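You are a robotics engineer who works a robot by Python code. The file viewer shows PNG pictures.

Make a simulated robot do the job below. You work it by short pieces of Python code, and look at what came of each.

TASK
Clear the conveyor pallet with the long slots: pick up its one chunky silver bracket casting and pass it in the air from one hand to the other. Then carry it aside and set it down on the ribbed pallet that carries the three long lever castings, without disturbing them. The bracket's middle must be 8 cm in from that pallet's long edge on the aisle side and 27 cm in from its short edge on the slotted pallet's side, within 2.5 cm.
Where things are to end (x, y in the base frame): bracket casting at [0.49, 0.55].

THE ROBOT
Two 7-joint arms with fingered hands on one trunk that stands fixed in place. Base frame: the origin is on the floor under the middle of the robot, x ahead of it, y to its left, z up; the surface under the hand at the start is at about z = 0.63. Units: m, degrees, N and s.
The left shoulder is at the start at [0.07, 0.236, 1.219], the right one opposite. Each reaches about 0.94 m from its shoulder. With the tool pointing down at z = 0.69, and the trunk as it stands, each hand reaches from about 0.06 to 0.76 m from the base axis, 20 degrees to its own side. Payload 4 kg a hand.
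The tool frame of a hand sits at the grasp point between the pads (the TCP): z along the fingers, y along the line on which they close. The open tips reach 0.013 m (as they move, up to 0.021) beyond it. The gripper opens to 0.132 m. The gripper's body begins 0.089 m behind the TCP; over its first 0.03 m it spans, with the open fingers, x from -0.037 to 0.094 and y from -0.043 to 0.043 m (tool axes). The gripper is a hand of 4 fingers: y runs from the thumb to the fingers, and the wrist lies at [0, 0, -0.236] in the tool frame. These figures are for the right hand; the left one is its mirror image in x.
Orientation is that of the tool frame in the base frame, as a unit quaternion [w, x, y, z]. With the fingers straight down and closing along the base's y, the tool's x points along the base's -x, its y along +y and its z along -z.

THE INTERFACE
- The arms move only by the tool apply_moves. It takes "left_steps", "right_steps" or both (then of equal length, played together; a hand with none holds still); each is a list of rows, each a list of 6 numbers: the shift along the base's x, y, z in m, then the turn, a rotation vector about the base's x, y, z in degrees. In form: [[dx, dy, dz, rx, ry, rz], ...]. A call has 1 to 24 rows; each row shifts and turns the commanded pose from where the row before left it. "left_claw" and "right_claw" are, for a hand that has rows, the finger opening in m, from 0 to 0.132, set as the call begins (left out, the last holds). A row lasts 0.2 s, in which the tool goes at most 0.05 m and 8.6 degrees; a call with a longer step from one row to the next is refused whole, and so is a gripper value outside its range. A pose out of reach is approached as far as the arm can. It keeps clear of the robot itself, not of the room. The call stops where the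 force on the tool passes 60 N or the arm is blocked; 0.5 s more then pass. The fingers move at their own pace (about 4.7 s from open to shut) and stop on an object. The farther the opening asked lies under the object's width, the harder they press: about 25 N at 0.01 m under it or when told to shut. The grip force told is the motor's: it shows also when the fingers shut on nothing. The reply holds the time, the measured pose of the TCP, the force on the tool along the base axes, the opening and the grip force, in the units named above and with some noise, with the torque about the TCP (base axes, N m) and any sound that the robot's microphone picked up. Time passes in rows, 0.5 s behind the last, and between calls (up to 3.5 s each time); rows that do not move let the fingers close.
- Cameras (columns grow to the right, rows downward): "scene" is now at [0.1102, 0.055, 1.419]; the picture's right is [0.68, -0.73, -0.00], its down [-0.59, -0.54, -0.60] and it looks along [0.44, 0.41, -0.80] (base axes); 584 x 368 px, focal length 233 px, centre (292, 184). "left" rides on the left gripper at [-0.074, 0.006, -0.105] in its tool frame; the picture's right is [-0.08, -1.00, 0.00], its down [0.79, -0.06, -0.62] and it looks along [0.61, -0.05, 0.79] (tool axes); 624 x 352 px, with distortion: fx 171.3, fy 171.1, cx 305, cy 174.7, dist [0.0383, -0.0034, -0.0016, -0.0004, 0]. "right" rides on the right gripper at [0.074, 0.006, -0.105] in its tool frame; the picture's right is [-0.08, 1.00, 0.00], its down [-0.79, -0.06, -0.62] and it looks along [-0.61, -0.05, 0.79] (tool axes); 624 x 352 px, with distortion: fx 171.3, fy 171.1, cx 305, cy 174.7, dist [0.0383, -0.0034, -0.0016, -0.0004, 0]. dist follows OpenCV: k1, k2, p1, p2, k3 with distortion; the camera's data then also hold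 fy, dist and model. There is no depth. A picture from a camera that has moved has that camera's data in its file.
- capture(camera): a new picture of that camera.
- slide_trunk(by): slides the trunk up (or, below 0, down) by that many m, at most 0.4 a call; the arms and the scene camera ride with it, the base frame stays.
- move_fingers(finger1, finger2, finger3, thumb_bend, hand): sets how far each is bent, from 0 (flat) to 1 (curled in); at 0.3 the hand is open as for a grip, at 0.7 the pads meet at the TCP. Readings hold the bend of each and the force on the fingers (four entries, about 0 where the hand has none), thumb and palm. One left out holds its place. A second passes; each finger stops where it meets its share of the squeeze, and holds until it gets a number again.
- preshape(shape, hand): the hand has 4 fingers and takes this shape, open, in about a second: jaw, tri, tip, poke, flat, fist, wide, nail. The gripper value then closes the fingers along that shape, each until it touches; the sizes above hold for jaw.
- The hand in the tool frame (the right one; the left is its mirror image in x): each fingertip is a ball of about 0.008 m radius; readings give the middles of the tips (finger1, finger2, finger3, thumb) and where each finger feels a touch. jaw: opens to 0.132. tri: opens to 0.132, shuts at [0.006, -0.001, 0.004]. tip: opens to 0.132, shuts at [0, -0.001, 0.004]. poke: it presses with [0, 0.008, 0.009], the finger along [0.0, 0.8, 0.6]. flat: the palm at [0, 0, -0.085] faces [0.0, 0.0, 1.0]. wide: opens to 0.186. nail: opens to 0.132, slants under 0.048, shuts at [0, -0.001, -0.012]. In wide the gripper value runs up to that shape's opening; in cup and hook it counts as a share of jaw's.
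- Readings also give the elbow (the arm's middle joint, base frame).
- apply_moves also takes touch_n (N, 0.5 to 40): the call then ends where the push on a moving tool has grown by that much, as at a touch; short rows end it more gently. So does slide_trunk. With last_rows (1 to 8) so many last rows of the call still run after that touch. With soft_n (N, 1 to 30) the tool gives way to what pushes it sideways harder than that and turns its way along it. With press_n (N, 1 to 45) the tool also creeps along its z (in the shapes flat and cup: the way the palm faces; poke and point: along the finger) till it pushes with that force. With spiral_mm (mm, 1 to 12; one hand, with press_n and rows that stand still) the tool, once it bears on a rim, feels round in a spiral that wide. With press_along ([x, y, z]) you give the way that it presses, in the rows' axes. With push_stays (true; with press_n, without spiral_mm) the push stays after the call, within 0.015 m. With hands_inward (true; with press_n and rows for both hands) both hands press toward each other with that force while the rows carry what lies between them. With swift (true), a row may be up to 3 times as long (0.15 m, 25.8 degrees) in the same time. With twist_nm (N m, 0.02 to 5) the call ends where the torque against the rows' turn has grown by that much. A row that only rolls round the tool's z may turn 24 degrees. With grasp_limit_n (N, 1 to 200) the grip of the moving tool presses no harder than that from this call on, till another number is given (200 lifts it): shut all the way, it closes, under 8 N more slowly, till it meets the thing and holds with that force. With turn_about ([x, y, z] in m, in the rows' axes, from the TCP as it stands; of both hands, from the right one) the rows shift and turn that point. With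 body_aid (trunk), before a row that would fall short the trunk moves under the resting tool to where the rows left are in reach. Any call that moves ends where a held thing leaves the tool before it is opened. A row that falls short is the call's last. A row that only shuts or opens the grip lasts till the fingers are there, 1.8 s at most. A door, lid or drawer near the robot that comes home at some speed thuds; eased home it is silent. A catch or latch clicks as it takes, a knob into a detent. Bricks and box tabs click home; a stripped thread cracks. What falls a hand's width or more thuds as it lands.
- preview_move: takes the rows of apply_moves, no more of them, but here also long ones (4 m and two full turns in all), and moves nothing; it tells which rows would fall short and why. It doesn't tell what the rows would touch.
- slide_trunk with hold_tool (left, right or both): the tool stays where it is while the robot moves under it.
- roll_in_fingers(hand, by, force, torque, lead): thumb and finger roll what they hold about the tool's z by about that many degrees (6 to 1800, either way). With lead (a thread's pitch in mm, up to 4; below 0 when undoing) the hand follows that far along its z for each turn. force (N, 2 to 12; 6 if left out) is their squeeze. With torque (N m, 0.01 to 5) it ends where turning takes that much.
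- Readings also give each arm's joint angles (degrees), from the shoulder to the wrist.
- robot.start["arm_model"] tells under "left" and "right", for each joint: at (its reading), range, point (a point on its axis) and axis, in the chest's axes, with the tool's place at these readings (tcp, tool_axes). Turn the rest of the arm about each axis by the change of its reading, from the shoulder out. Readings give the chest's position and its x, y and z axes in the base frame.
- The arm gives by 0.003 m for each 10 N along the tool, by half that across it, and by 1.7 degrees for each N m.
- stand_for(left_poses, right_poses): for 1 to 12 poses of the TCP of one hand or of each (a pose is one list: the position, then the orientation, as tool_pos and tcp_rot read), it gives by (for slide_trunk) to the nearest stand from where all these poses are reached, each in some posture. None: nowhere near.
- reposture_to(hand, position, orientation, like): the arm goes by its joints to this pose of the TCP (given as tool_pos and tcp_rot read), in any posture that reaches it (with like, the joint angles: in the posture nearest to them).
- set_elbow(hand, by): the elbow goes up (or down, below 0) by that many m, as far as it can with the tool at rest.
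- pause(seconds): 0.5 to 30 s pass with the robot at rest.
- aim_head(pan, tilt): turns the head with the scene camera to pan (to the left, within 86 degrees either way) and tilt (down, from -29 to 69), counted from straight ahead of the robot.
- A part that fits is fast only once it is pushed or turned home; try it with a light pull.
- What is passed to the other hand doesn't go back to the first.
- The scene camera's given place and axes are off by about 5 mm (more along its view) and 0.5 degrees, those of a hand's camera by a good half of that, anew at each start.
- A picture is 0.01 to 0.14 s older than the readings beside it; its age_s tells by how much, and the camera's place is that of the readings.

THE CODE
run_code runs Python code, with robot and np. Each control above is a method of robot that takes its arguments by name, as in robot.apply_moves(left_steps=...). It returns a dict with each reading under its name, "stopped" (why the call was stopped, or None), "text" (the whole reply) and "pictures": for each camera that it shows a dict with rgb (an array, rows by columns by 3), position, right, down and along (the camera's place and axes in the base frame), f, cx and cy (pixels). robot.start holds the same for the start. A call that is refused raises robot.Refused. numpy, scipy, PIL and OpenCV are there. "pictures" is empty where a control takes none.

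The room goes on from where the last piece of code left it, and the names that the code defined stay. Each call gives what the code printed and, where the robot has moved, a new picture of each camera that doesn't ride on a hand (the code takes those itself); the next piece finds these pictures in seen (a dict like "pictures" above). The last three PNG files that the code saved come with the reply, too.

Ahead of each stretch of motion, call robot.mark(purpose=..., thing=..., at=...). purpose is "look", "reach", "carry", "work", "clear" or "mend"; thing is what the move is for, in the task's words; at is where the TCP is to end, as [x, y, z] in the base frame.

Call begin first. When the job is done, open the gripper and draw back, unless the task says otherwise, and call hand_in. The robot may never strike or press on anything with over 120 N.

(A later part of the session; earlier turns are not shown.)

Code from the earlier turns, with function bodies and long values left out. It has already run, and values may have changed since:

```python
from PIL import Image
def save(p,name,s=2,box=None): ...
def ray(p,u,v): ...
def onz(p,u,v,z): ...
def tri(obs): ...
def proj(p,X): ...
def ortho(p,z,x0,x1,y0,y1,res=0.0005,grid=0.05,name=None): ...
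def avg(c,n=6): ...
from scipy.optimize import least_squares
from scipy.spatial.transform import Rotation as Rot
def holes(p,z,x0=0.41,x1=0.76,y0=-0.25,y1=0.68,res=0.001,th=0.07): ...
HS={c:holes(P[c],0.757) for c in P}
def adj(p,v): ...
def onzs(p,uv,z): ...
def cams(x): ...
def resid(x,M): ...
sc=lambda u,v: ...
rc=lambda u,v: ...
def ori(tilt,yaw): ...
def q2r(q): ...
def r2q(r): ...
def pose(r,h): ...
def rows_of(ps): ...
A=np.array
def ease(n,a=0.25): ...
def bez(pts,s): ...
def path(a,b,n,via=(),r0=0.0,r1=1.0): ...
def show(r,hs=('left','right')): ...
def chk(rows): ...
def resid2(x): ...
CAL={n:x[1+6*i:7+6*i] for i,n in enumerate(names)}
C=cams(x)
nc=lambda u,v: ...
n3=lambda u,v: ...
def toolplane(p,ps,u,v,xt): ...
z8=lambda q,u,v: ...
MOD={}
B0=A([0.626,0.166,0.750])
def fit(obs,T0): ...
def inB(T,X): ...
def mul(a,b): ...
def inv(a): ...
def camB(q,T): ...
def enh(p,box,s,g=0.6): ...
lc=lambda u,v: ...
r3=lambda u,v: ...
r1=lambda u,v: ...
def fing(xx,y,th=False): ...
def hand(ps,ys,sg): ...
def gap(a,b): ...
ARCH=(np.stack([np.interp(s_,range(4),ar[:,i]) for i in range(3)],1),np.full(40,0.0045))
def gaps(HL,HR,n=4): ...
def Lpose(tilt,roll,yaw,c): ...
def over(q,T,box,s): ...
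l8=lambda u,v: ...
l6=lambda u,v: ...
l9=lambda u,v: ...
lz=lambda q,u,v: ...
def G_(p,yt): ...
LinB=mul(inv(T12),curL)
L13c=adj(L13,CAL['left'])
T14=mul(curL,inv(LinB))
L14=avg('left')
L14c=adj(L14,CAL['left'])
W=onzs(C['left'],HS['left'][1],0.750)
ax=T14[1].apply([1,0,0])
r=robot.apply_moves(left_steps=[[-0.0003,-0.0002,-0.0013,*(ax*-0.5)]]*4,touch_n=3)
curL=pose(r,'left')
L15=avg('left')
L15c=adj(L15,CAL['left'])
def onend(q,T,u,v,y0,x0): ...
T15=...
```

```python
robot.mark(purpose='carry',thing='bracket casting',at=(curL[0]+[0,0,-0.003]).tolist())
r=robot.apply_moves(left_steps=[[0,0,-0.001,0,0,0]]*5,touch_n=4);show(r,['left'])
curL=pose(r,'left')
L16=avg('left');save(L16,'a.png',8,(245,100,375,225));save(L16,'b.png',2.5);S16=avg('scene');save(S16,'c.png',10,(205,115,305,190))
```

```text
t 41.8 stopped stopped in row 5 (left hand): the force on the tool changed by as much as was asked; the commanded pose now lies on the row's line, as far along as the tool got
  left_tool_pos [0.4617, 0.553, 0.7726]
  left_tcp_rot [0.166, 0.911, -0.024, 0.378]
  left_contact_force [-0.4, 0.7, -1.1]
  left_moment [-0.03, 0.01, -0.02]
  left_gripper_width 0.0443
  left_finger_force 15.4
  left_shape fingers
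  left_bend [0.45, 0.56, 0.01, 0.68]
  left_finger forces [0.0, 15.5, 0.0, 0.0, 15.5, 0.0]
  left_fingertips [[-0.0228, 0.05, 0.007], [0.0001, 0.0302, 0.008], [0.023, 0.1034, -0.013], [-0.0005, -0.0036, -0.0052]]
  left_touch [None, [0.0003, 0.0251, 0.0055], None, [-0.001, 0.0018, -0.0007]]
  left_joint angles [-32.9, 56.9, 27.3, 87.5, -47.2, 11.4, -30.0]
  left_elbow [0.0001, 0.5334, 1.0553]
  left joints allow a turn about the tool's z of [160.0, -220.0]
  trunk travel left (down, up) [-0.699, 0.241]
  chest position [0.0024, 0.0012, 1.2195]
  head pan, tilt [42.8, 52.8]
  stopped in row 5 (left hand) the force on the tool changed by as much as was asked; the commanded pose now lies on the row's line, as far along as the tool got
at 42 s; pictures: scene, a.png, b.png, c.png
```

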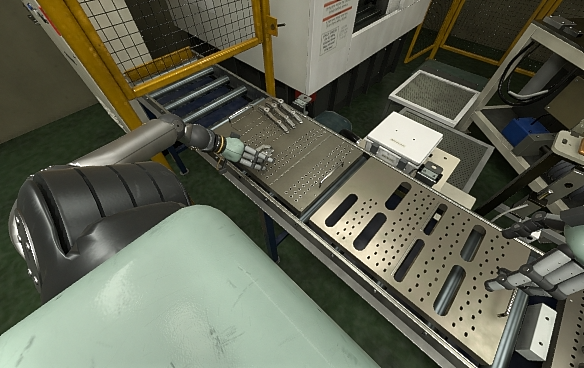

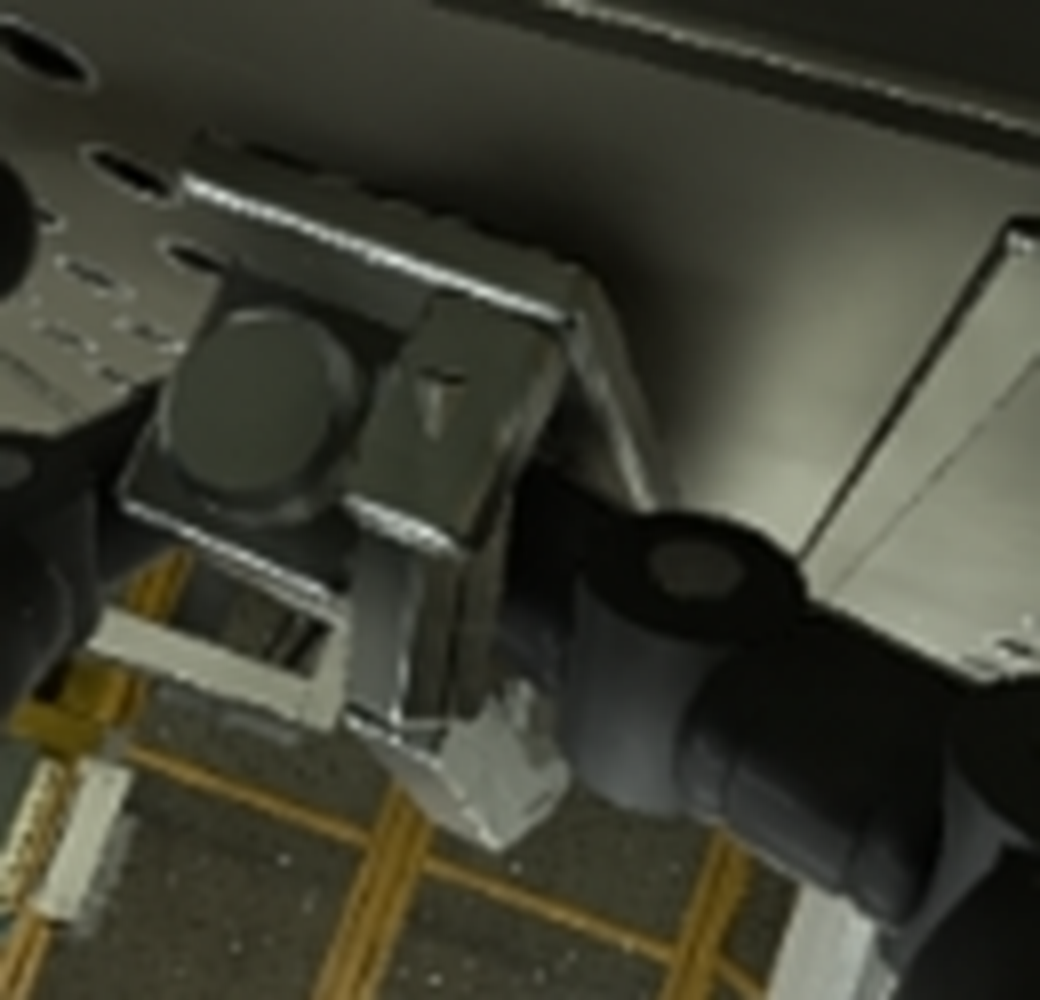

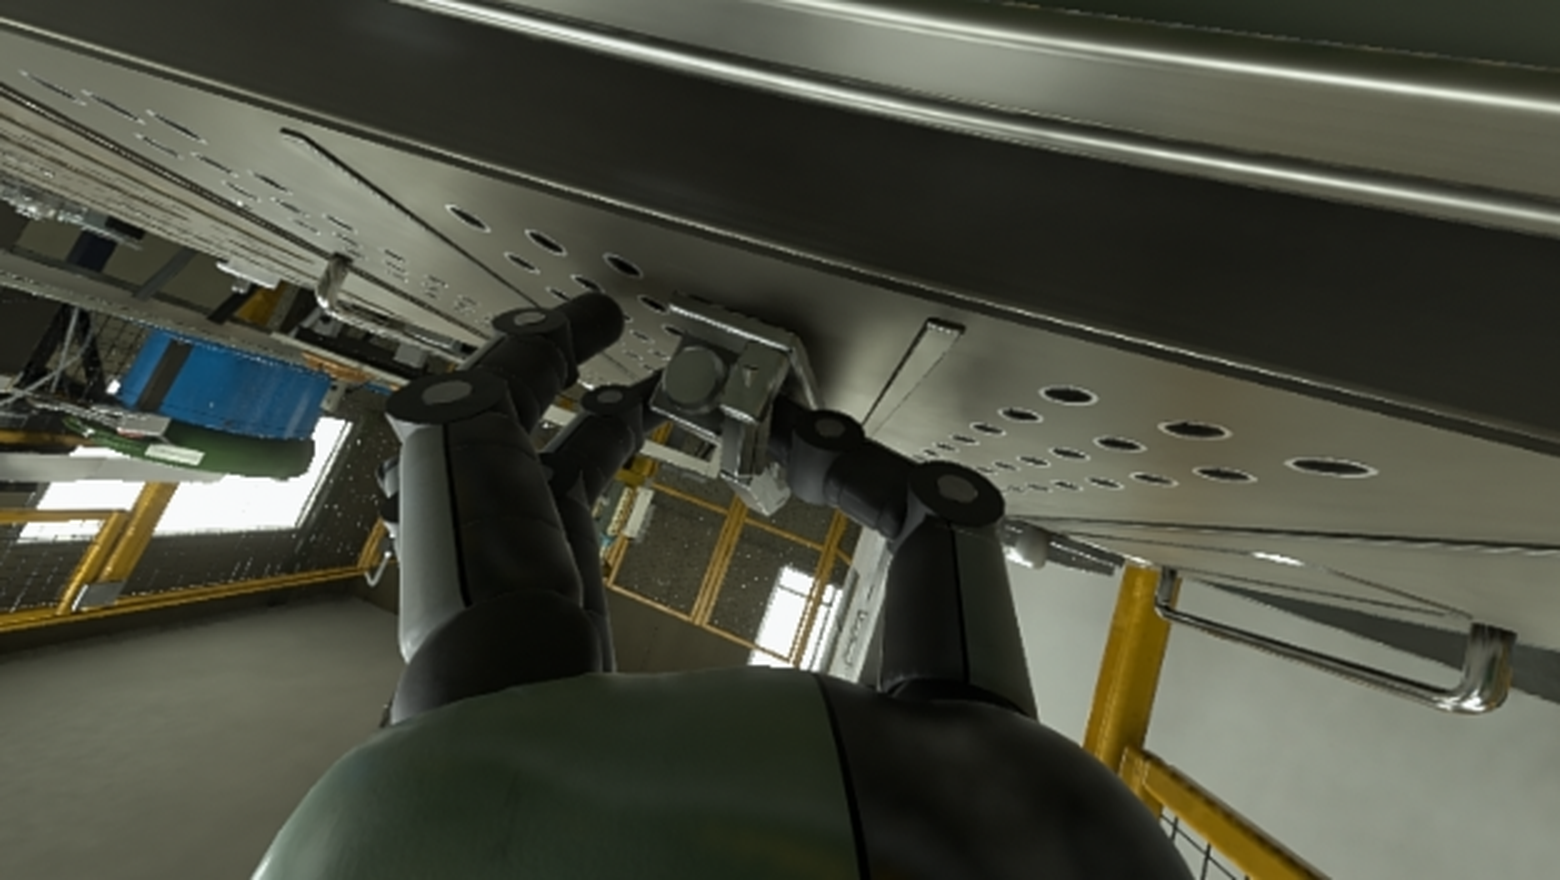

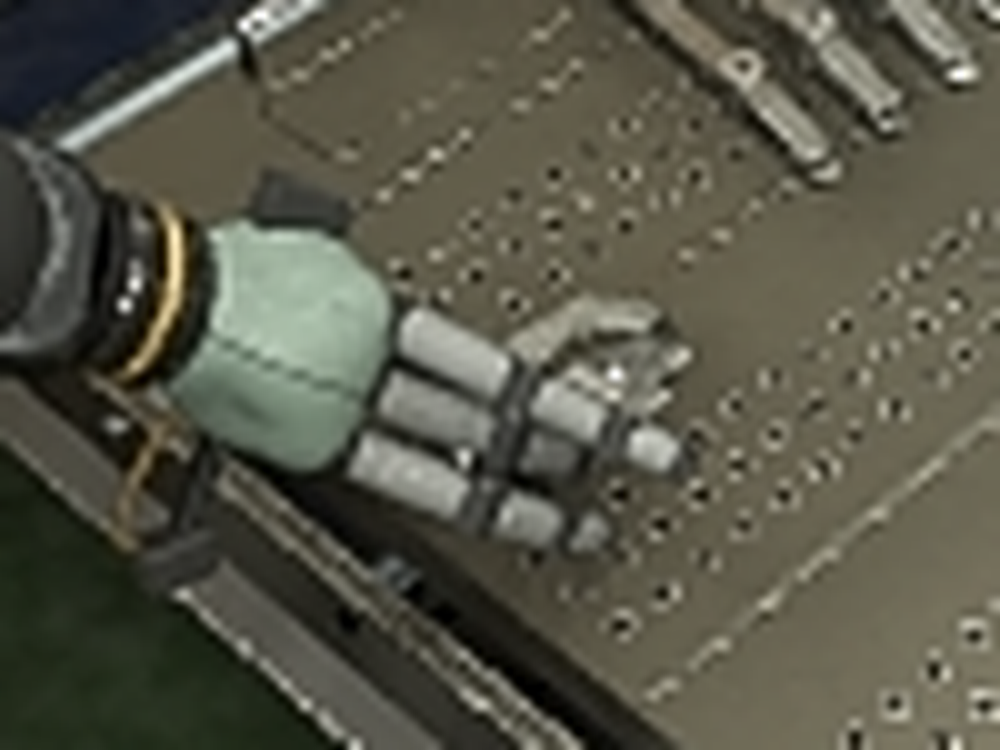

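```python
robot.mark(purpose='clear',thing='bracket casting',at=[0.40,0.53,0.95])
r=robot.move_fingers(finger1=0.38,finger2=0.38,thumb_bend=0.715,hand='left');show(r,['left'])
curL=pose(r,'left')
L17=avg('left');save(L17,'a.png',8,(245,100,375,225));S17=avg('scene');save(S17,'c.png',10,(205,115,305,190))
print(curL[0]+curL[1].apply(r['left_fingertips']))
```

```text
t 43.0 stopped None
  left_tool_pos [0.4614, 0.5511, 0.7768]
  left_tcp_rot [0.167, 0.909, -0.027, 0.38]
  left_contact_force [-0.7, -2.7, 7.5]
  left_mean force [-0.35, -0.32, 1.33]
  left_moment [0.02, -0.03, -0.02]
  left_gripper_width 0.0563
  left_finger_force 3.5
  left_shape fingers
  left_bend [0.38, 0.38, 0.01, 0.71]
  left_finger forces [0.0, 0.0, 0.1, 0.0, 6.6, 0.1]
  left_fingertips [[-0.0235, 0.0606, 0.0056], [0.0006, 0.0598, 0.0071], [0.023, 0.1034, -0.013], [0.0003, -0.0068, 0.0032]]
  left_touch [None, None, None, [-0.0061, -0.0095, 0.0142]]
  left_joint angles [-33.1, 56.8, 27.7, 87.8, -47.1, 11.5, -30.0]
  left_elbow [-0.0038, 0.534, 1.0571]
  trunk travel left (down, up) [-0.699, 0.241]
  chest position [0.0019, 0.0005, 1.2193]
  head pan, tilt [42.8, 52.8]
[[0.4379 0.4903 0.7738]
 [0.4561 0.4925 0.7895]
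 [0.4506 0.4596 0.8307]
 [0.465  0.5565 0.773 ]]
at 43 s; pictures: scene, a.png, c.png
```

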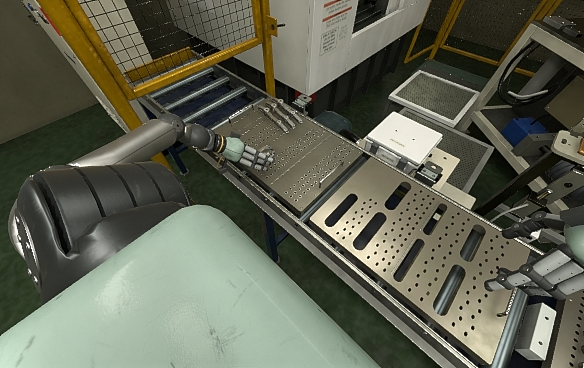

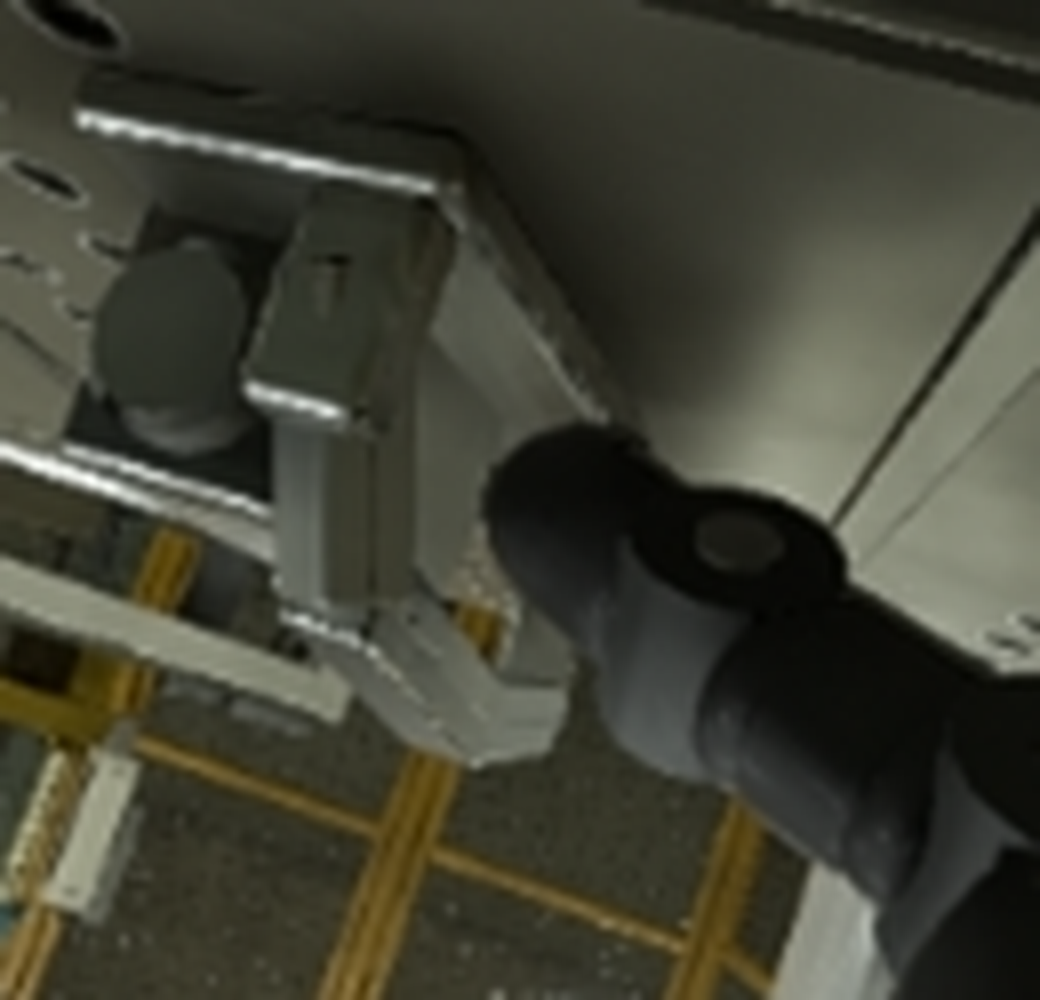

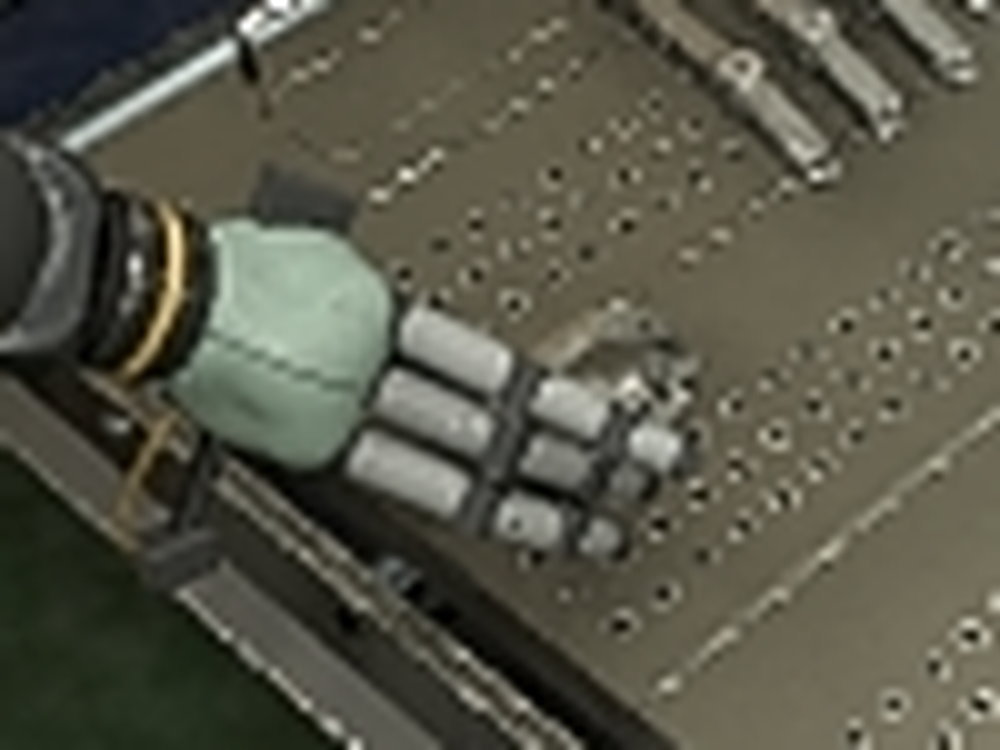

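```python
L17c=adj(L17,CAL['left']);lw=lambda q,u,v:(q,245+u/8,100+v/8)
save(L17,'b.png',2.5)
def fitflat(obs,v0,z):
    def f(v): 
        Rm=Rot.from_euler('z',v[2]);return np.ravel([proj(q,A([v[0],v[1],z])+Rm.apply(MOD[k]-B0))[0]-[u,w] for k,(q,u,w) in obs])
    s=least_squares(f,v0,x_scale=[.001,.001,.02]);print(z,'rms',np.std(s.fun),s.x[:2],np.degrees(s.x[2]));return (A([*s.x[:2],z]),Rot.from_euler('z',s.x[2]))
o17=[(k,lw(L17c,*uv)) for k,uv in dict(bNL=(90,68),bFL=(460,133),baseNL=(76,115),baseFL=(445,192),NL=(62,445),k4a=(245,388),k4b=(365,420),k3a=(285,617),cc=(170,330),k2=(470,755)).items()]
fit(o17,T15)
for z in(0.750,0.752,0.754): T=fitflat(o17,[0.48,0.545,1.9],z)
T17=fitflat(o17,[0.48,0.545,1.9],0.753)
print(inB(T17,curL[0]+curL[1].apply(r['left_fingertips']+[r['left_touch'][3]])))
S17c=adj(S17,CAL['scene'])
Image.fromarray(over(L17c,T17,(245,100,375,225),8)).save('a.png')
Image.fromarray(over(S17c,(T17[0]-[0,0,0.001],T17[1]),(240,135,290,180),20)).save('c.png')
```

```text
rms 1.0377454697651738 [0.4747 0.5445 0.7495] [  6.6455   6.0802 108.5406]
0.75 rms 3.4001852453413055 [0.4914 0.5379] 106.74736589577087
0.752 rms 2.6276765978879677 [0.486  0.5406] 107.512725113772
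0.754 rms 2.131035794962064 [0.4808 0.5432] 108.29145820711592
0.753 rms 2.3227735373490157 [0.4833 0.5419] 107.9012269903305
[[0.5909 0.2251 0.7708]
 [0.5874 0.2071 0.7865]
 [0.5578 0.2224 0.8277]
 [0.6456 0.179  0.77  ]
 [0.6431 0.1762 0.7575]]
at 43 s; pictures: b.png, a.png, c.png
```

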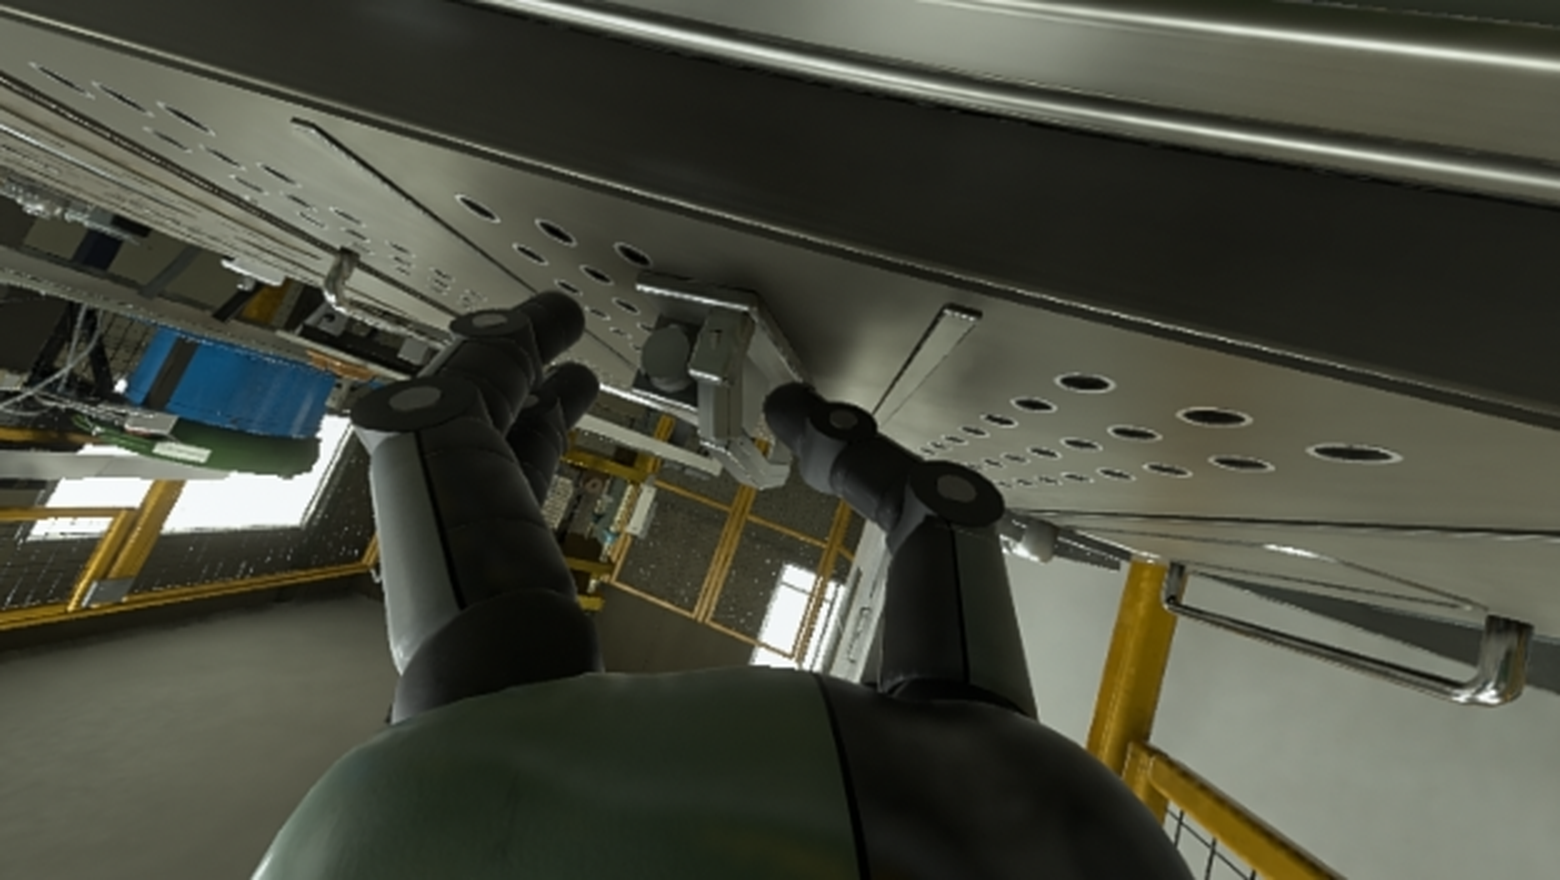

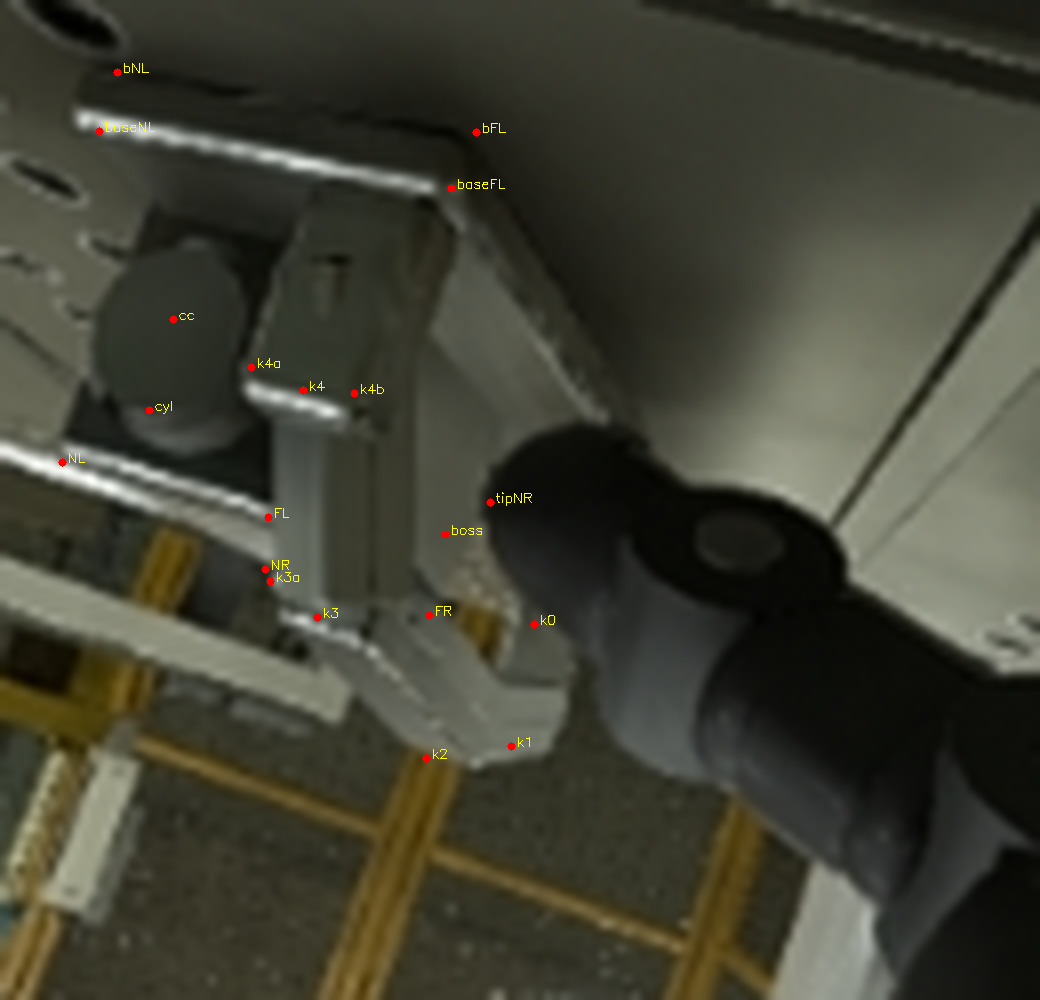

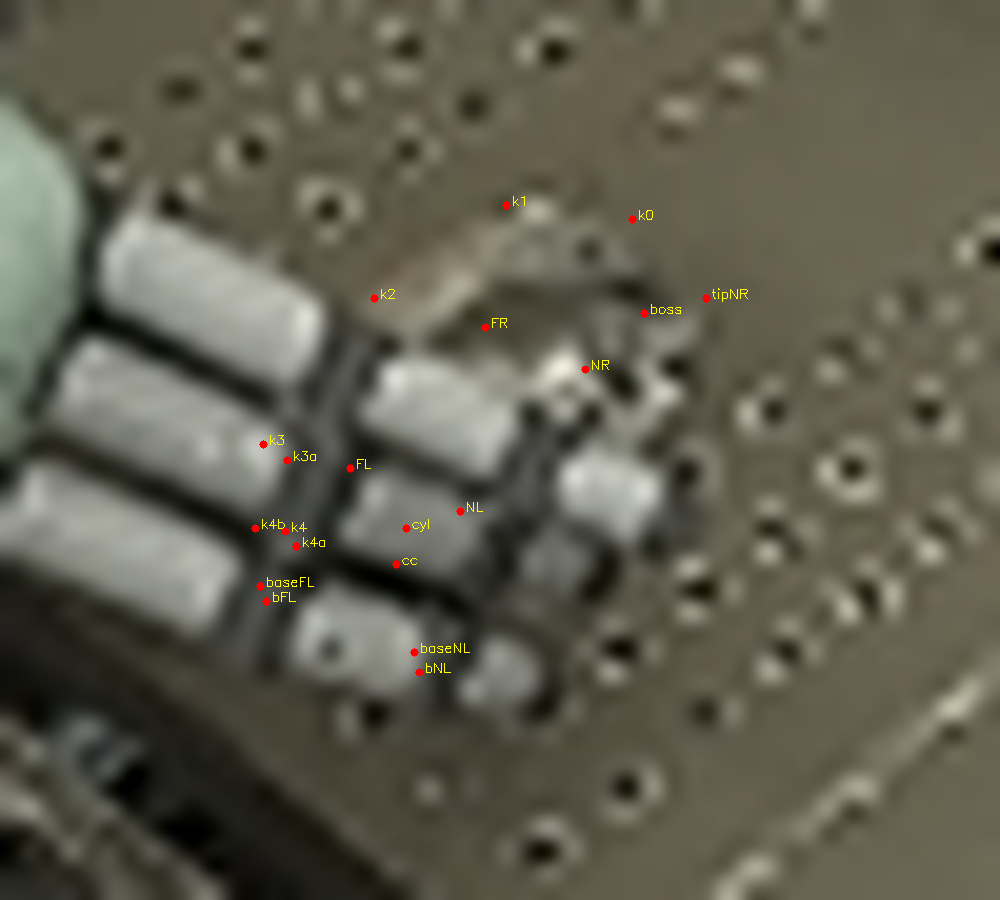

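```python
Wl=onzs(C['left'],HS['left'][1],0.752);Wr=onzs(C['right'],HS['right'][1],0.752)
print(Wl[Wl[:,1]>0.45]);print(Wr[(Wr[:,1]>0.45)&(Wr[:,0]<0.52)])
print('corner',onz(C['left'],917/2.5,141/2.5,0.752),'edge',onz(C['left'],560/2.5,102/2.5,0.752),onz(C['left'],948/2.5,10/2.5,0.752))
gx=lambda i:0.4251+0.0203*i
HH=[((477,208),0,0.4687),((555,232),0,0.492),((631,253),0,0.5141),((530,254),1,0.4687),((596,274),1,0.492),((568,288),2,0.4687),((626,305),2,0.492),((1084,383),0,0.6193),((1213,417),0,0.6424),((1353,454),0,0.6644),((1033,405),1,0.6193),((1134,434),1,0.6424),((1241,464),1,0.6644),((998,420),2,0.6193),((1080,444),2,0.6424),((1166,470),2,0.6644)]
s=least_squares(lambda v:np.r_[np.ravel([proj(adj(L17c,v),[gx(i),y,0.752])[0]-A(uv)/2.5 for uv,i,y in HH])/0.7,v/[.004,.004,.004,.008,.008,.008]],np.zeros(6),x_scale=.003)
print(s.x,np.std(s.fun));Lh=adj(L17c,s.x)
print('edge',onz(Lh,850/2.5,262/2.5,0.752),'b',onz(*lw(Lh,90,68),0.752),onz(*lw(Lh,460,133),0.752),onz(*lw(Lh,630,405),0.752))
o=[(k,(Lh,u,v)) for k,(q,u,v) in o17 if k not in('k2','k3a')]+[('FR',lw(Lh,420,570)),('k1',lw(Lh,540,752))]
Tf=fit(o,T17);print(Tf[1].as_euler('ZXY',degrees=True));Tf=fitflat(o,[0.48,0.545,1.9],0.752)
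```

```text
[[0.4494 0.5142 0.752 ]
 [0.4462 0.492  0.752 ]
 [0.4453 0.4687 0.752 ]
 [0.4251 0.6644 0.752 ]
 [0.4253 0.6424 0.752 ]
 [0.4253 0.6192 0.752 ]
 [0.4251 0.514  0.752 ]
 [0.4252 0.492  0.752 ]
 [0.4251 0.4687 0.752 ]]
[[0.509  0.6191 0.752 ]
 [0.5086 0.5139 0.752 ]
 [0.5084 0.4917 0.752 ]
 [0.5084 0.4687 0.752 ]
 [0.488  0.514  0.752 ]
 [0.4879 0.4917 0.752 ]
 [0.4879 0.4689 0.752 ]
 [0.4641 0.4922 0.752 ]
 [0.4616 0.4699 0.752 ]]
corner [0.403  0.2849 0.752 ] edge [0.404  0.5137 0.752 ] [0.4621 0.2862 0.752 ]
[-0.0012 -0.0037 -0.0028 -0.0025  0.0007 -0.0053] 0.5462209289244928
edge [0.4032 0.5679 0.752 ] b [0.4334 0.5125 0.752 ] [0.4254 0.5468 0.752 ] [0.4809 0.5596 0.752 ]
rms 1.642186331029826 [0.4747 0.5409 0.7491] [  3.6378   3.3838 107.5753]
[107.6613   4.1926  -0.8079]
0.752 rms 2.241837156895219 [0.4767 0.5409] 107.96078488791383
at 43 s; pictures: none, as the robot has not moved
```

```python
f1=curL[0]+curL[1].apply(r['left_fingertips'][0]);print(inB(Tf,curL[0]+curL[1].apply(r['left_fingertips'])))
c1=Tf[0]+Tf[1].apply(A([0.604,0.206,0.77])-B0);d1=(c1-f1)*[1,1,0];print(d1)
print(inB(Tf,curL[0]+d1+curL[1].apply(r['left_fingertips'])))
d2=A([0.0085,0.012,0])
ll=[[0,0,0.005,0,0,0]]+[[*(d1/3+[0,0,0.0003]),0,0,0]]*3+[[*(d2*w),0,0,0] for w in (0.3,0.28,0.25,0.17)];chk(ll)
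assert np.linalg.norm(d1)<0.03
robot.mark(purpose='mend',thing='bracket casting',at=(curL[0]+d1+d2+[0,0,0.002]).tolist())
r=robot.apply_moves(left_steps=ll);show(r,['left'])
curL=pose(r,'left')
L18=avg('left');save(L18,'a.png',8,(235,90,365,225));save(L18,'b.png',2.5);S18=avg('scene');save(S18,'c.png',10,(205,115,305,190))
```

```text
[[0.5899 0.2186 0.7718]
 [0.5863 0.2005 0.7875]
 [0.5567 0.2159 0.8287]
 [0.6444 0.1724 0.771 ]]
[ 0.0076  0.0173 -0.    ]
[[0.604  0.206  0.7718]
 [0.6004 0.188  0.7875]
 [0.5709 0.2033 0.8287]
 [0.6586 0.1598 0.771 ]]
8 0.00631780152168002 0.0
t 45.3 stopped None
  left_tool_pos [0.4785, 0.5835, 0.778]
  left_tcp_rot [0.166, 0.911, -0.025, 0.378]
  left_contact_force [-0.5, -0.4, -0.3]
  left_moment [0.0, 0.03, -0.05]
  left_gripper_width 0.0575
  left_finger_force 0.8
  left_shape fingers
  left_bend [0.38, 0.38, 0.01, 0.7]
  left_finger forces [0.5, 0.1, 0.1, 0.0, 0.1, 0.0]
  left_fingertips [[-0.0233, 0.0609, 0.0051], [-0.0001, 0.0611, 0.005], [0.023, 0.1034, -0.013], [0.0002, -0.0077, 0.004]]
  left_touch [[-0.0212, 0.0561, -0.0044], None, None, None]
  left_joint angles [-27.6, 61.0, 22.9, 80.0, -47.7, 15.5, -30.8]
  left_elbow [0.0233, 0.5449, 1.0665]
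  left joints allow a turn about the tool's z of [170.0, -220.0]
  trunk travel left (down, up) [-0.699, 0.241]
  chest position [0.0037, 0.0003, 1.219]
  head pan, tilt [42.8, 52.8]
at 45 s; pictures: scene, a.png, b.png, c.png
```

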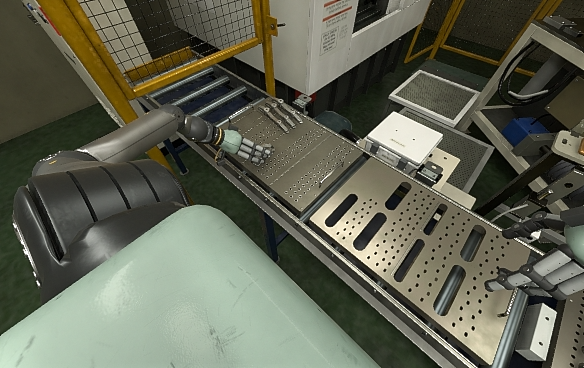

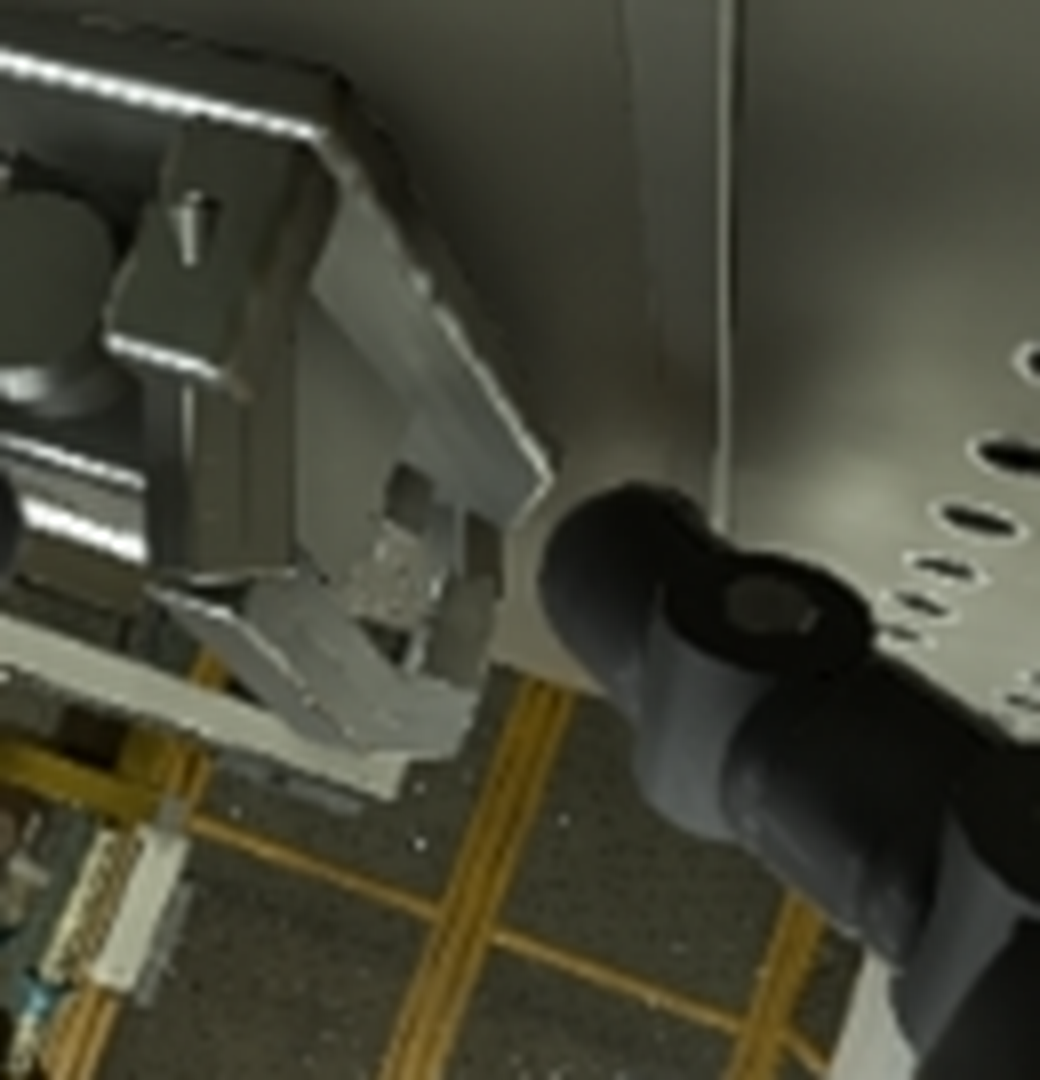

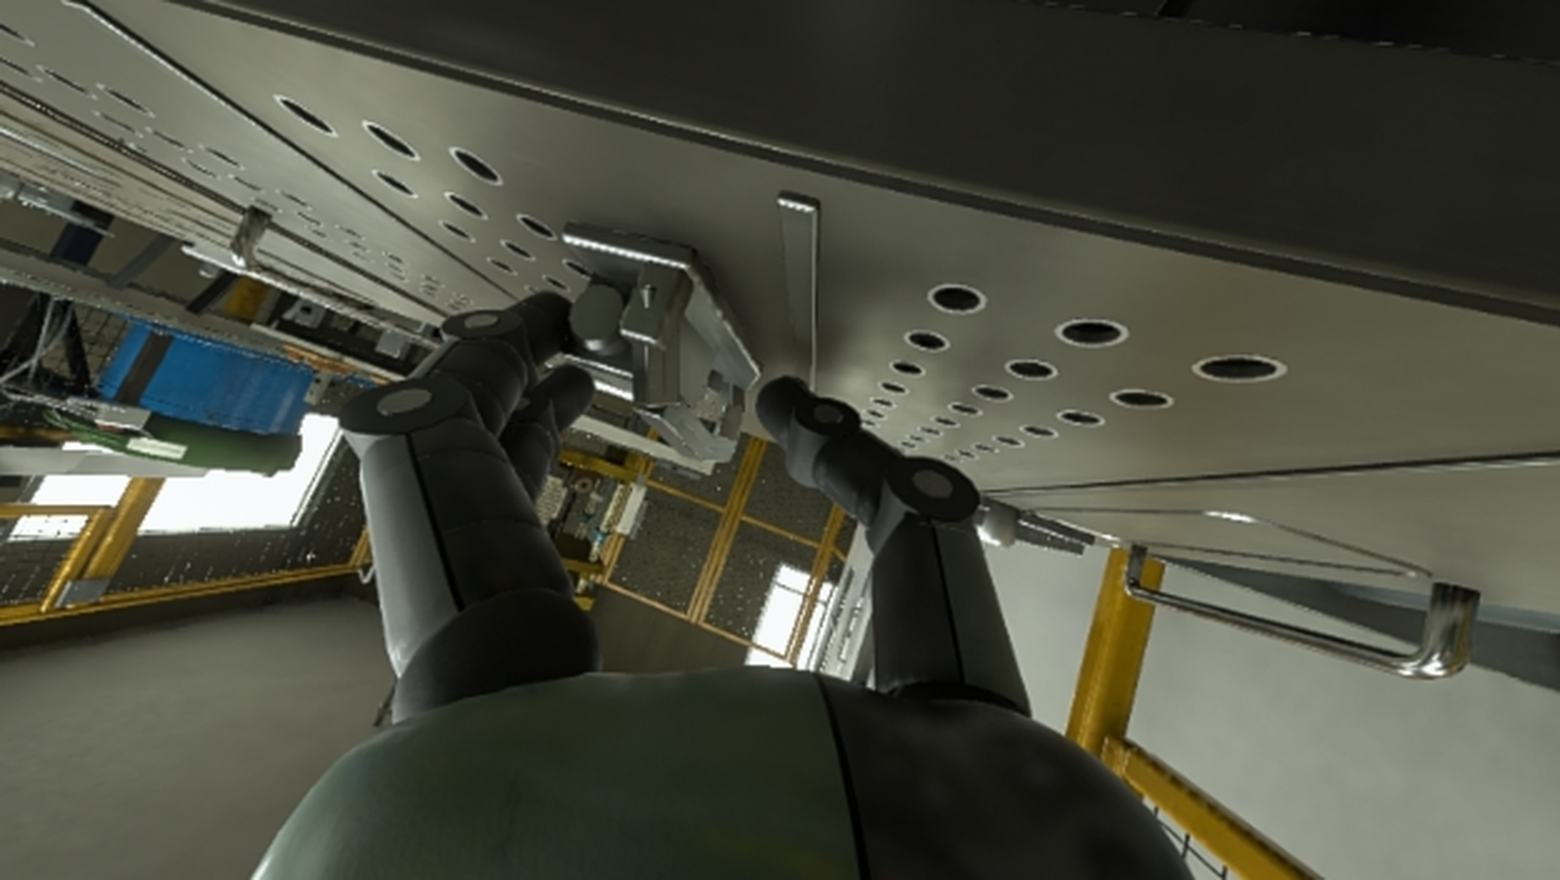

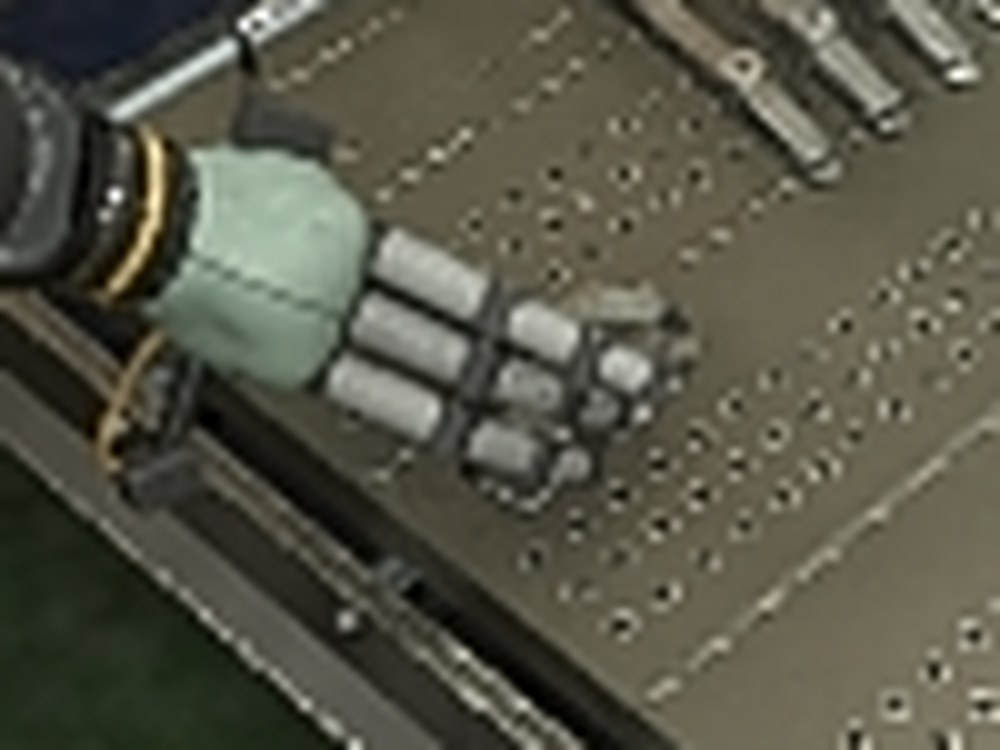

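```python
L18c=adj(L18,CAL['left']);lv=lambda q,u,v:(q,235+u/8,90+v/8)
HH=[((305,115),0,0.4687),((390,140),0,0.492),((476,165),0,0.5141),((395,183),1,0.4687),((466,205),1,0.492),((536,227),1,0.5141),((457,231),2,0.4687),((517,250),2,0.492),((957,298),0,0.6193),((1091,333),0,0.6424),((1239,369),0,0.6644),((927,341),1,0.6193),((1031,369),1,0.6424),((1142,400),1,0.6644),((907,368),2,0.6193),((991,393),2,0.6424),((1080,419),2,0.6644)]
s=least_squares(lambda v:np.r_[np.ravel([proj(adj(L18c,v),[gx(i),y,0.752])[0]-A(uv)/2.5 for uv,i,y in HH])/0.7,v/[.004,.004,.004,.008,.008,.008]],np.zeros(6),x_scale=.003)
print(s.x,np.std(s.fun));Lh=adj(L18c,s.x)
print(onz(Lh,568/2.5,223/2.5,0.752),onz(*lv(Lh,340,70),0.752))
o=[('bNL',(Lh,568/2.5,223/2.5)),('baseNL',(Lh,563/2.5,238/2.5))]+[(k,lv(Lh,*uv)) for k,uv in dict(bFL=(340,70),baseFL=(325,137),k4a=(105,342),k4b=(238,383),FR=(300,565),k1=(440,750)).items()]
Tf=fitflat(o,[0.48,0.545,1.9],0.752);fit(o,Tf)
print(inB(Tf,curL[0]+curL[1].apply(r['left_fingertips'])))
end=(curL[0]+[-0.05,-0.0,0.20],Rot.from_rotvec([0,0,-10],degrees=True)*curL[1])
end=(A([0.42,0.60,0.96]),ori(-25,75))
lp=path(curL,end,15,via=[curL[0]+[-0.012,-0.008,0.08]],r0=0.25)
for p in lp[:7]: print([tuple(map(str,g)) for g in gaps(hand(mul(inv(Tf),p),[0.061,0.061,0.09,0.008],-1),{'arch':ARCH},2)],inB(Tf,p[0]+p[1].apply(r['left_fingertips'][0])))
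ll=rows_of(lp);chk(ll);print(robot.preview_move(left_steps=ll)['text'])
```

```text
[-0.0023 -0.0025 -0.0031 -0.0013  0.0006 -0.0048] 0.47631897503783804
[0.4383 0.5283 0.752 ] [0.4324 0.564  0.752 ]
0.752 rms 2.5509016250057184 [0.4839 0.5514] 100.83869130501556
rms 1.8478427375580861 [0.4819 0.5512 0.7496] [  2.4113   4.0267 100.1314]
[[0.6031 0.1998 0.7737]
 [0.6017 0.1834 0.7899]
 [0.5705 0.1924 0.8299]
 [0.6637 0.16   0.7713]]
[('18.0', 'f1', 'arch'), ('18.3', 'th', 'arch')] [0.6031 0.1998 0.7737]
[('16.5', 'th', 'arch'), ('19.6', 'f1', 'arch')] [0.6029 0.2003 0.7764]
[('12.5', 'th', 'arch'), ('24.1', 'f1', 'arch')] [0.6025 0.2017 0.7841]
[('10.4', 'th', 'arch'), ('31.2', 'f1', 'arch')] [0.6023 0.2039 0.7956]
[('14.7', 'th', 'arch'), ('37.3', 'f1', 'arch')] [0.6025 0.2068 0.8091]
[('24.7', 'th', 'arch'), ('44.5', 'f1', 'arch')] [0.6035 0.2107 0.8222]
[('37.6', 'th', 'arch'), ('53.1', 'f1', 'arch')] [0.6054 0.2153 0.8348]
15 0.017352751932463845 3.040860926170741
every row is in reach
left fingertips at the last pose, as now bent (base frame): [[0.385, 0.545, 0.946], [0.406, 0.54, 0.956], [0.407, 0.495, 0.981], [0.423, 0.606, 0.957]]
at 45 s; pictures: scene
```

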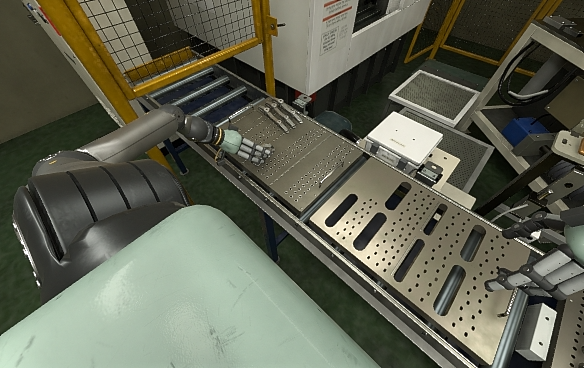

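```python
end=(A([0.40,0.62,0.96]),ori(-25,75))
robot.mark(purpose='clear',thing='bracket casting',at=end[0].tolist())
up=(curL[0]+[-0.015,0.002,0.06],curL[1])
r=robot.apply_moves(left_steps=rows_of(path(curL,up,6,via=[curL[0]+[-0.003,-0.008,0.008]])));print(r['stopped'],r['left_finger forces'])
ll=rows_of(path(up,end,12,via=[up[0]+[-0.02,0,0.07]]));chk(ll)
r=robot.apply_moves(left_steps=ll,right_steps=[[0]*6]*12,left_claw=0.132,right_claw=0.132);show(r)
S19=avg('scene');S19c=adj(S19,CAL['scene'])
ortho(S19c,0.752,0.36,0.80,0.22,0.86,res=0.0005,name='a.png')
Image.fromarray(over(S19c,Tf,(240,135,290,180),20)).save('b.png')
Image.fromarray(np.hstack([ortho(q,0.752,0.60,0.80,0.54,0.84,res=0.0005) for q in (C['scene'],S19c)])).save('c.png')
```

```text
None [0.0, 0.1, 0.1, 0.1, 0.0, 0.0]
12 0.014806393701191545 2.850807118285072
t 49.6 stopped None
  left_tool_pos [0.3998, 0.6187, 0.9607]
  left_tcp_rot [0.027, 0.968, -0.13, 0.215]
  left_contact_force [-0.7, -0.2, -1.0]
  left_moment [0.02, -0.02, 0.03]
  left_gripper_width 0.1321
  left_finger_force 0.1
  left_shape jaw
  left_bend [0.3, 0.29, 0.3, 0.29]
  left_finger forces [0.0, 0.1, 0.0, 0.1, 0.0, 0.1]
  left_fingertips [[-0.0236, 0.0744, 0.0043], [0.0001, 0.0735, 0.0047], [0.0232, 0.0741, 0.0053], [0.0004, -0.0759, 0.0045]]
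  left_joint angles [-58.3, 71.9, 75.2, 98.9, -83.5, 2.6, -23.1]
  left_elbow [0.0081, 0.5754, 1.1711]
  right_tool_pos [0.4693, -0.1198, 1.0235]
  right_tcp_rot [-0.109, 0.755, -0.633, -0.134]
  right_contact_force [0.0, 0.9, -0.8]
  right_moment [-0.03, 0.02, 0.01]
  right_gripper_width 0.131
  right_finger_force 0.1
  right_shape tri
  right_bend [0.3, 0.3, 0.0, 0.31]
  right_finger forces [0.1, 0.1, 0.0, 0.0, 0.0, 0.1]
  right_fingertips [[0.0227, 0.0742, 0.0049], [0.0004, 0.0739, 0.0046], [-0.0235, 0.1028, -0.012], [0.0, -0.0751, 0.0035]]
  right_joint angles [123.8, 43.4, -116.1, 115.9, -58.2, 29.9, -22.5]
  right_elbow [0.3043, -0.4571, 1.3589]
  left joints allow a turn about the tool's z of [150.0, -190.0]
  right joints allow a turn about the tool's z of [200.0, -160.0]
  trunk travel left (down, up) [-0.699, 0.241]
  chest position [0.0037, 0.0004, 1.2188]
  head pan, tilt [42.8, 52.8]
at 50 s; pictures: scene, a.png, b.png, c.png
```

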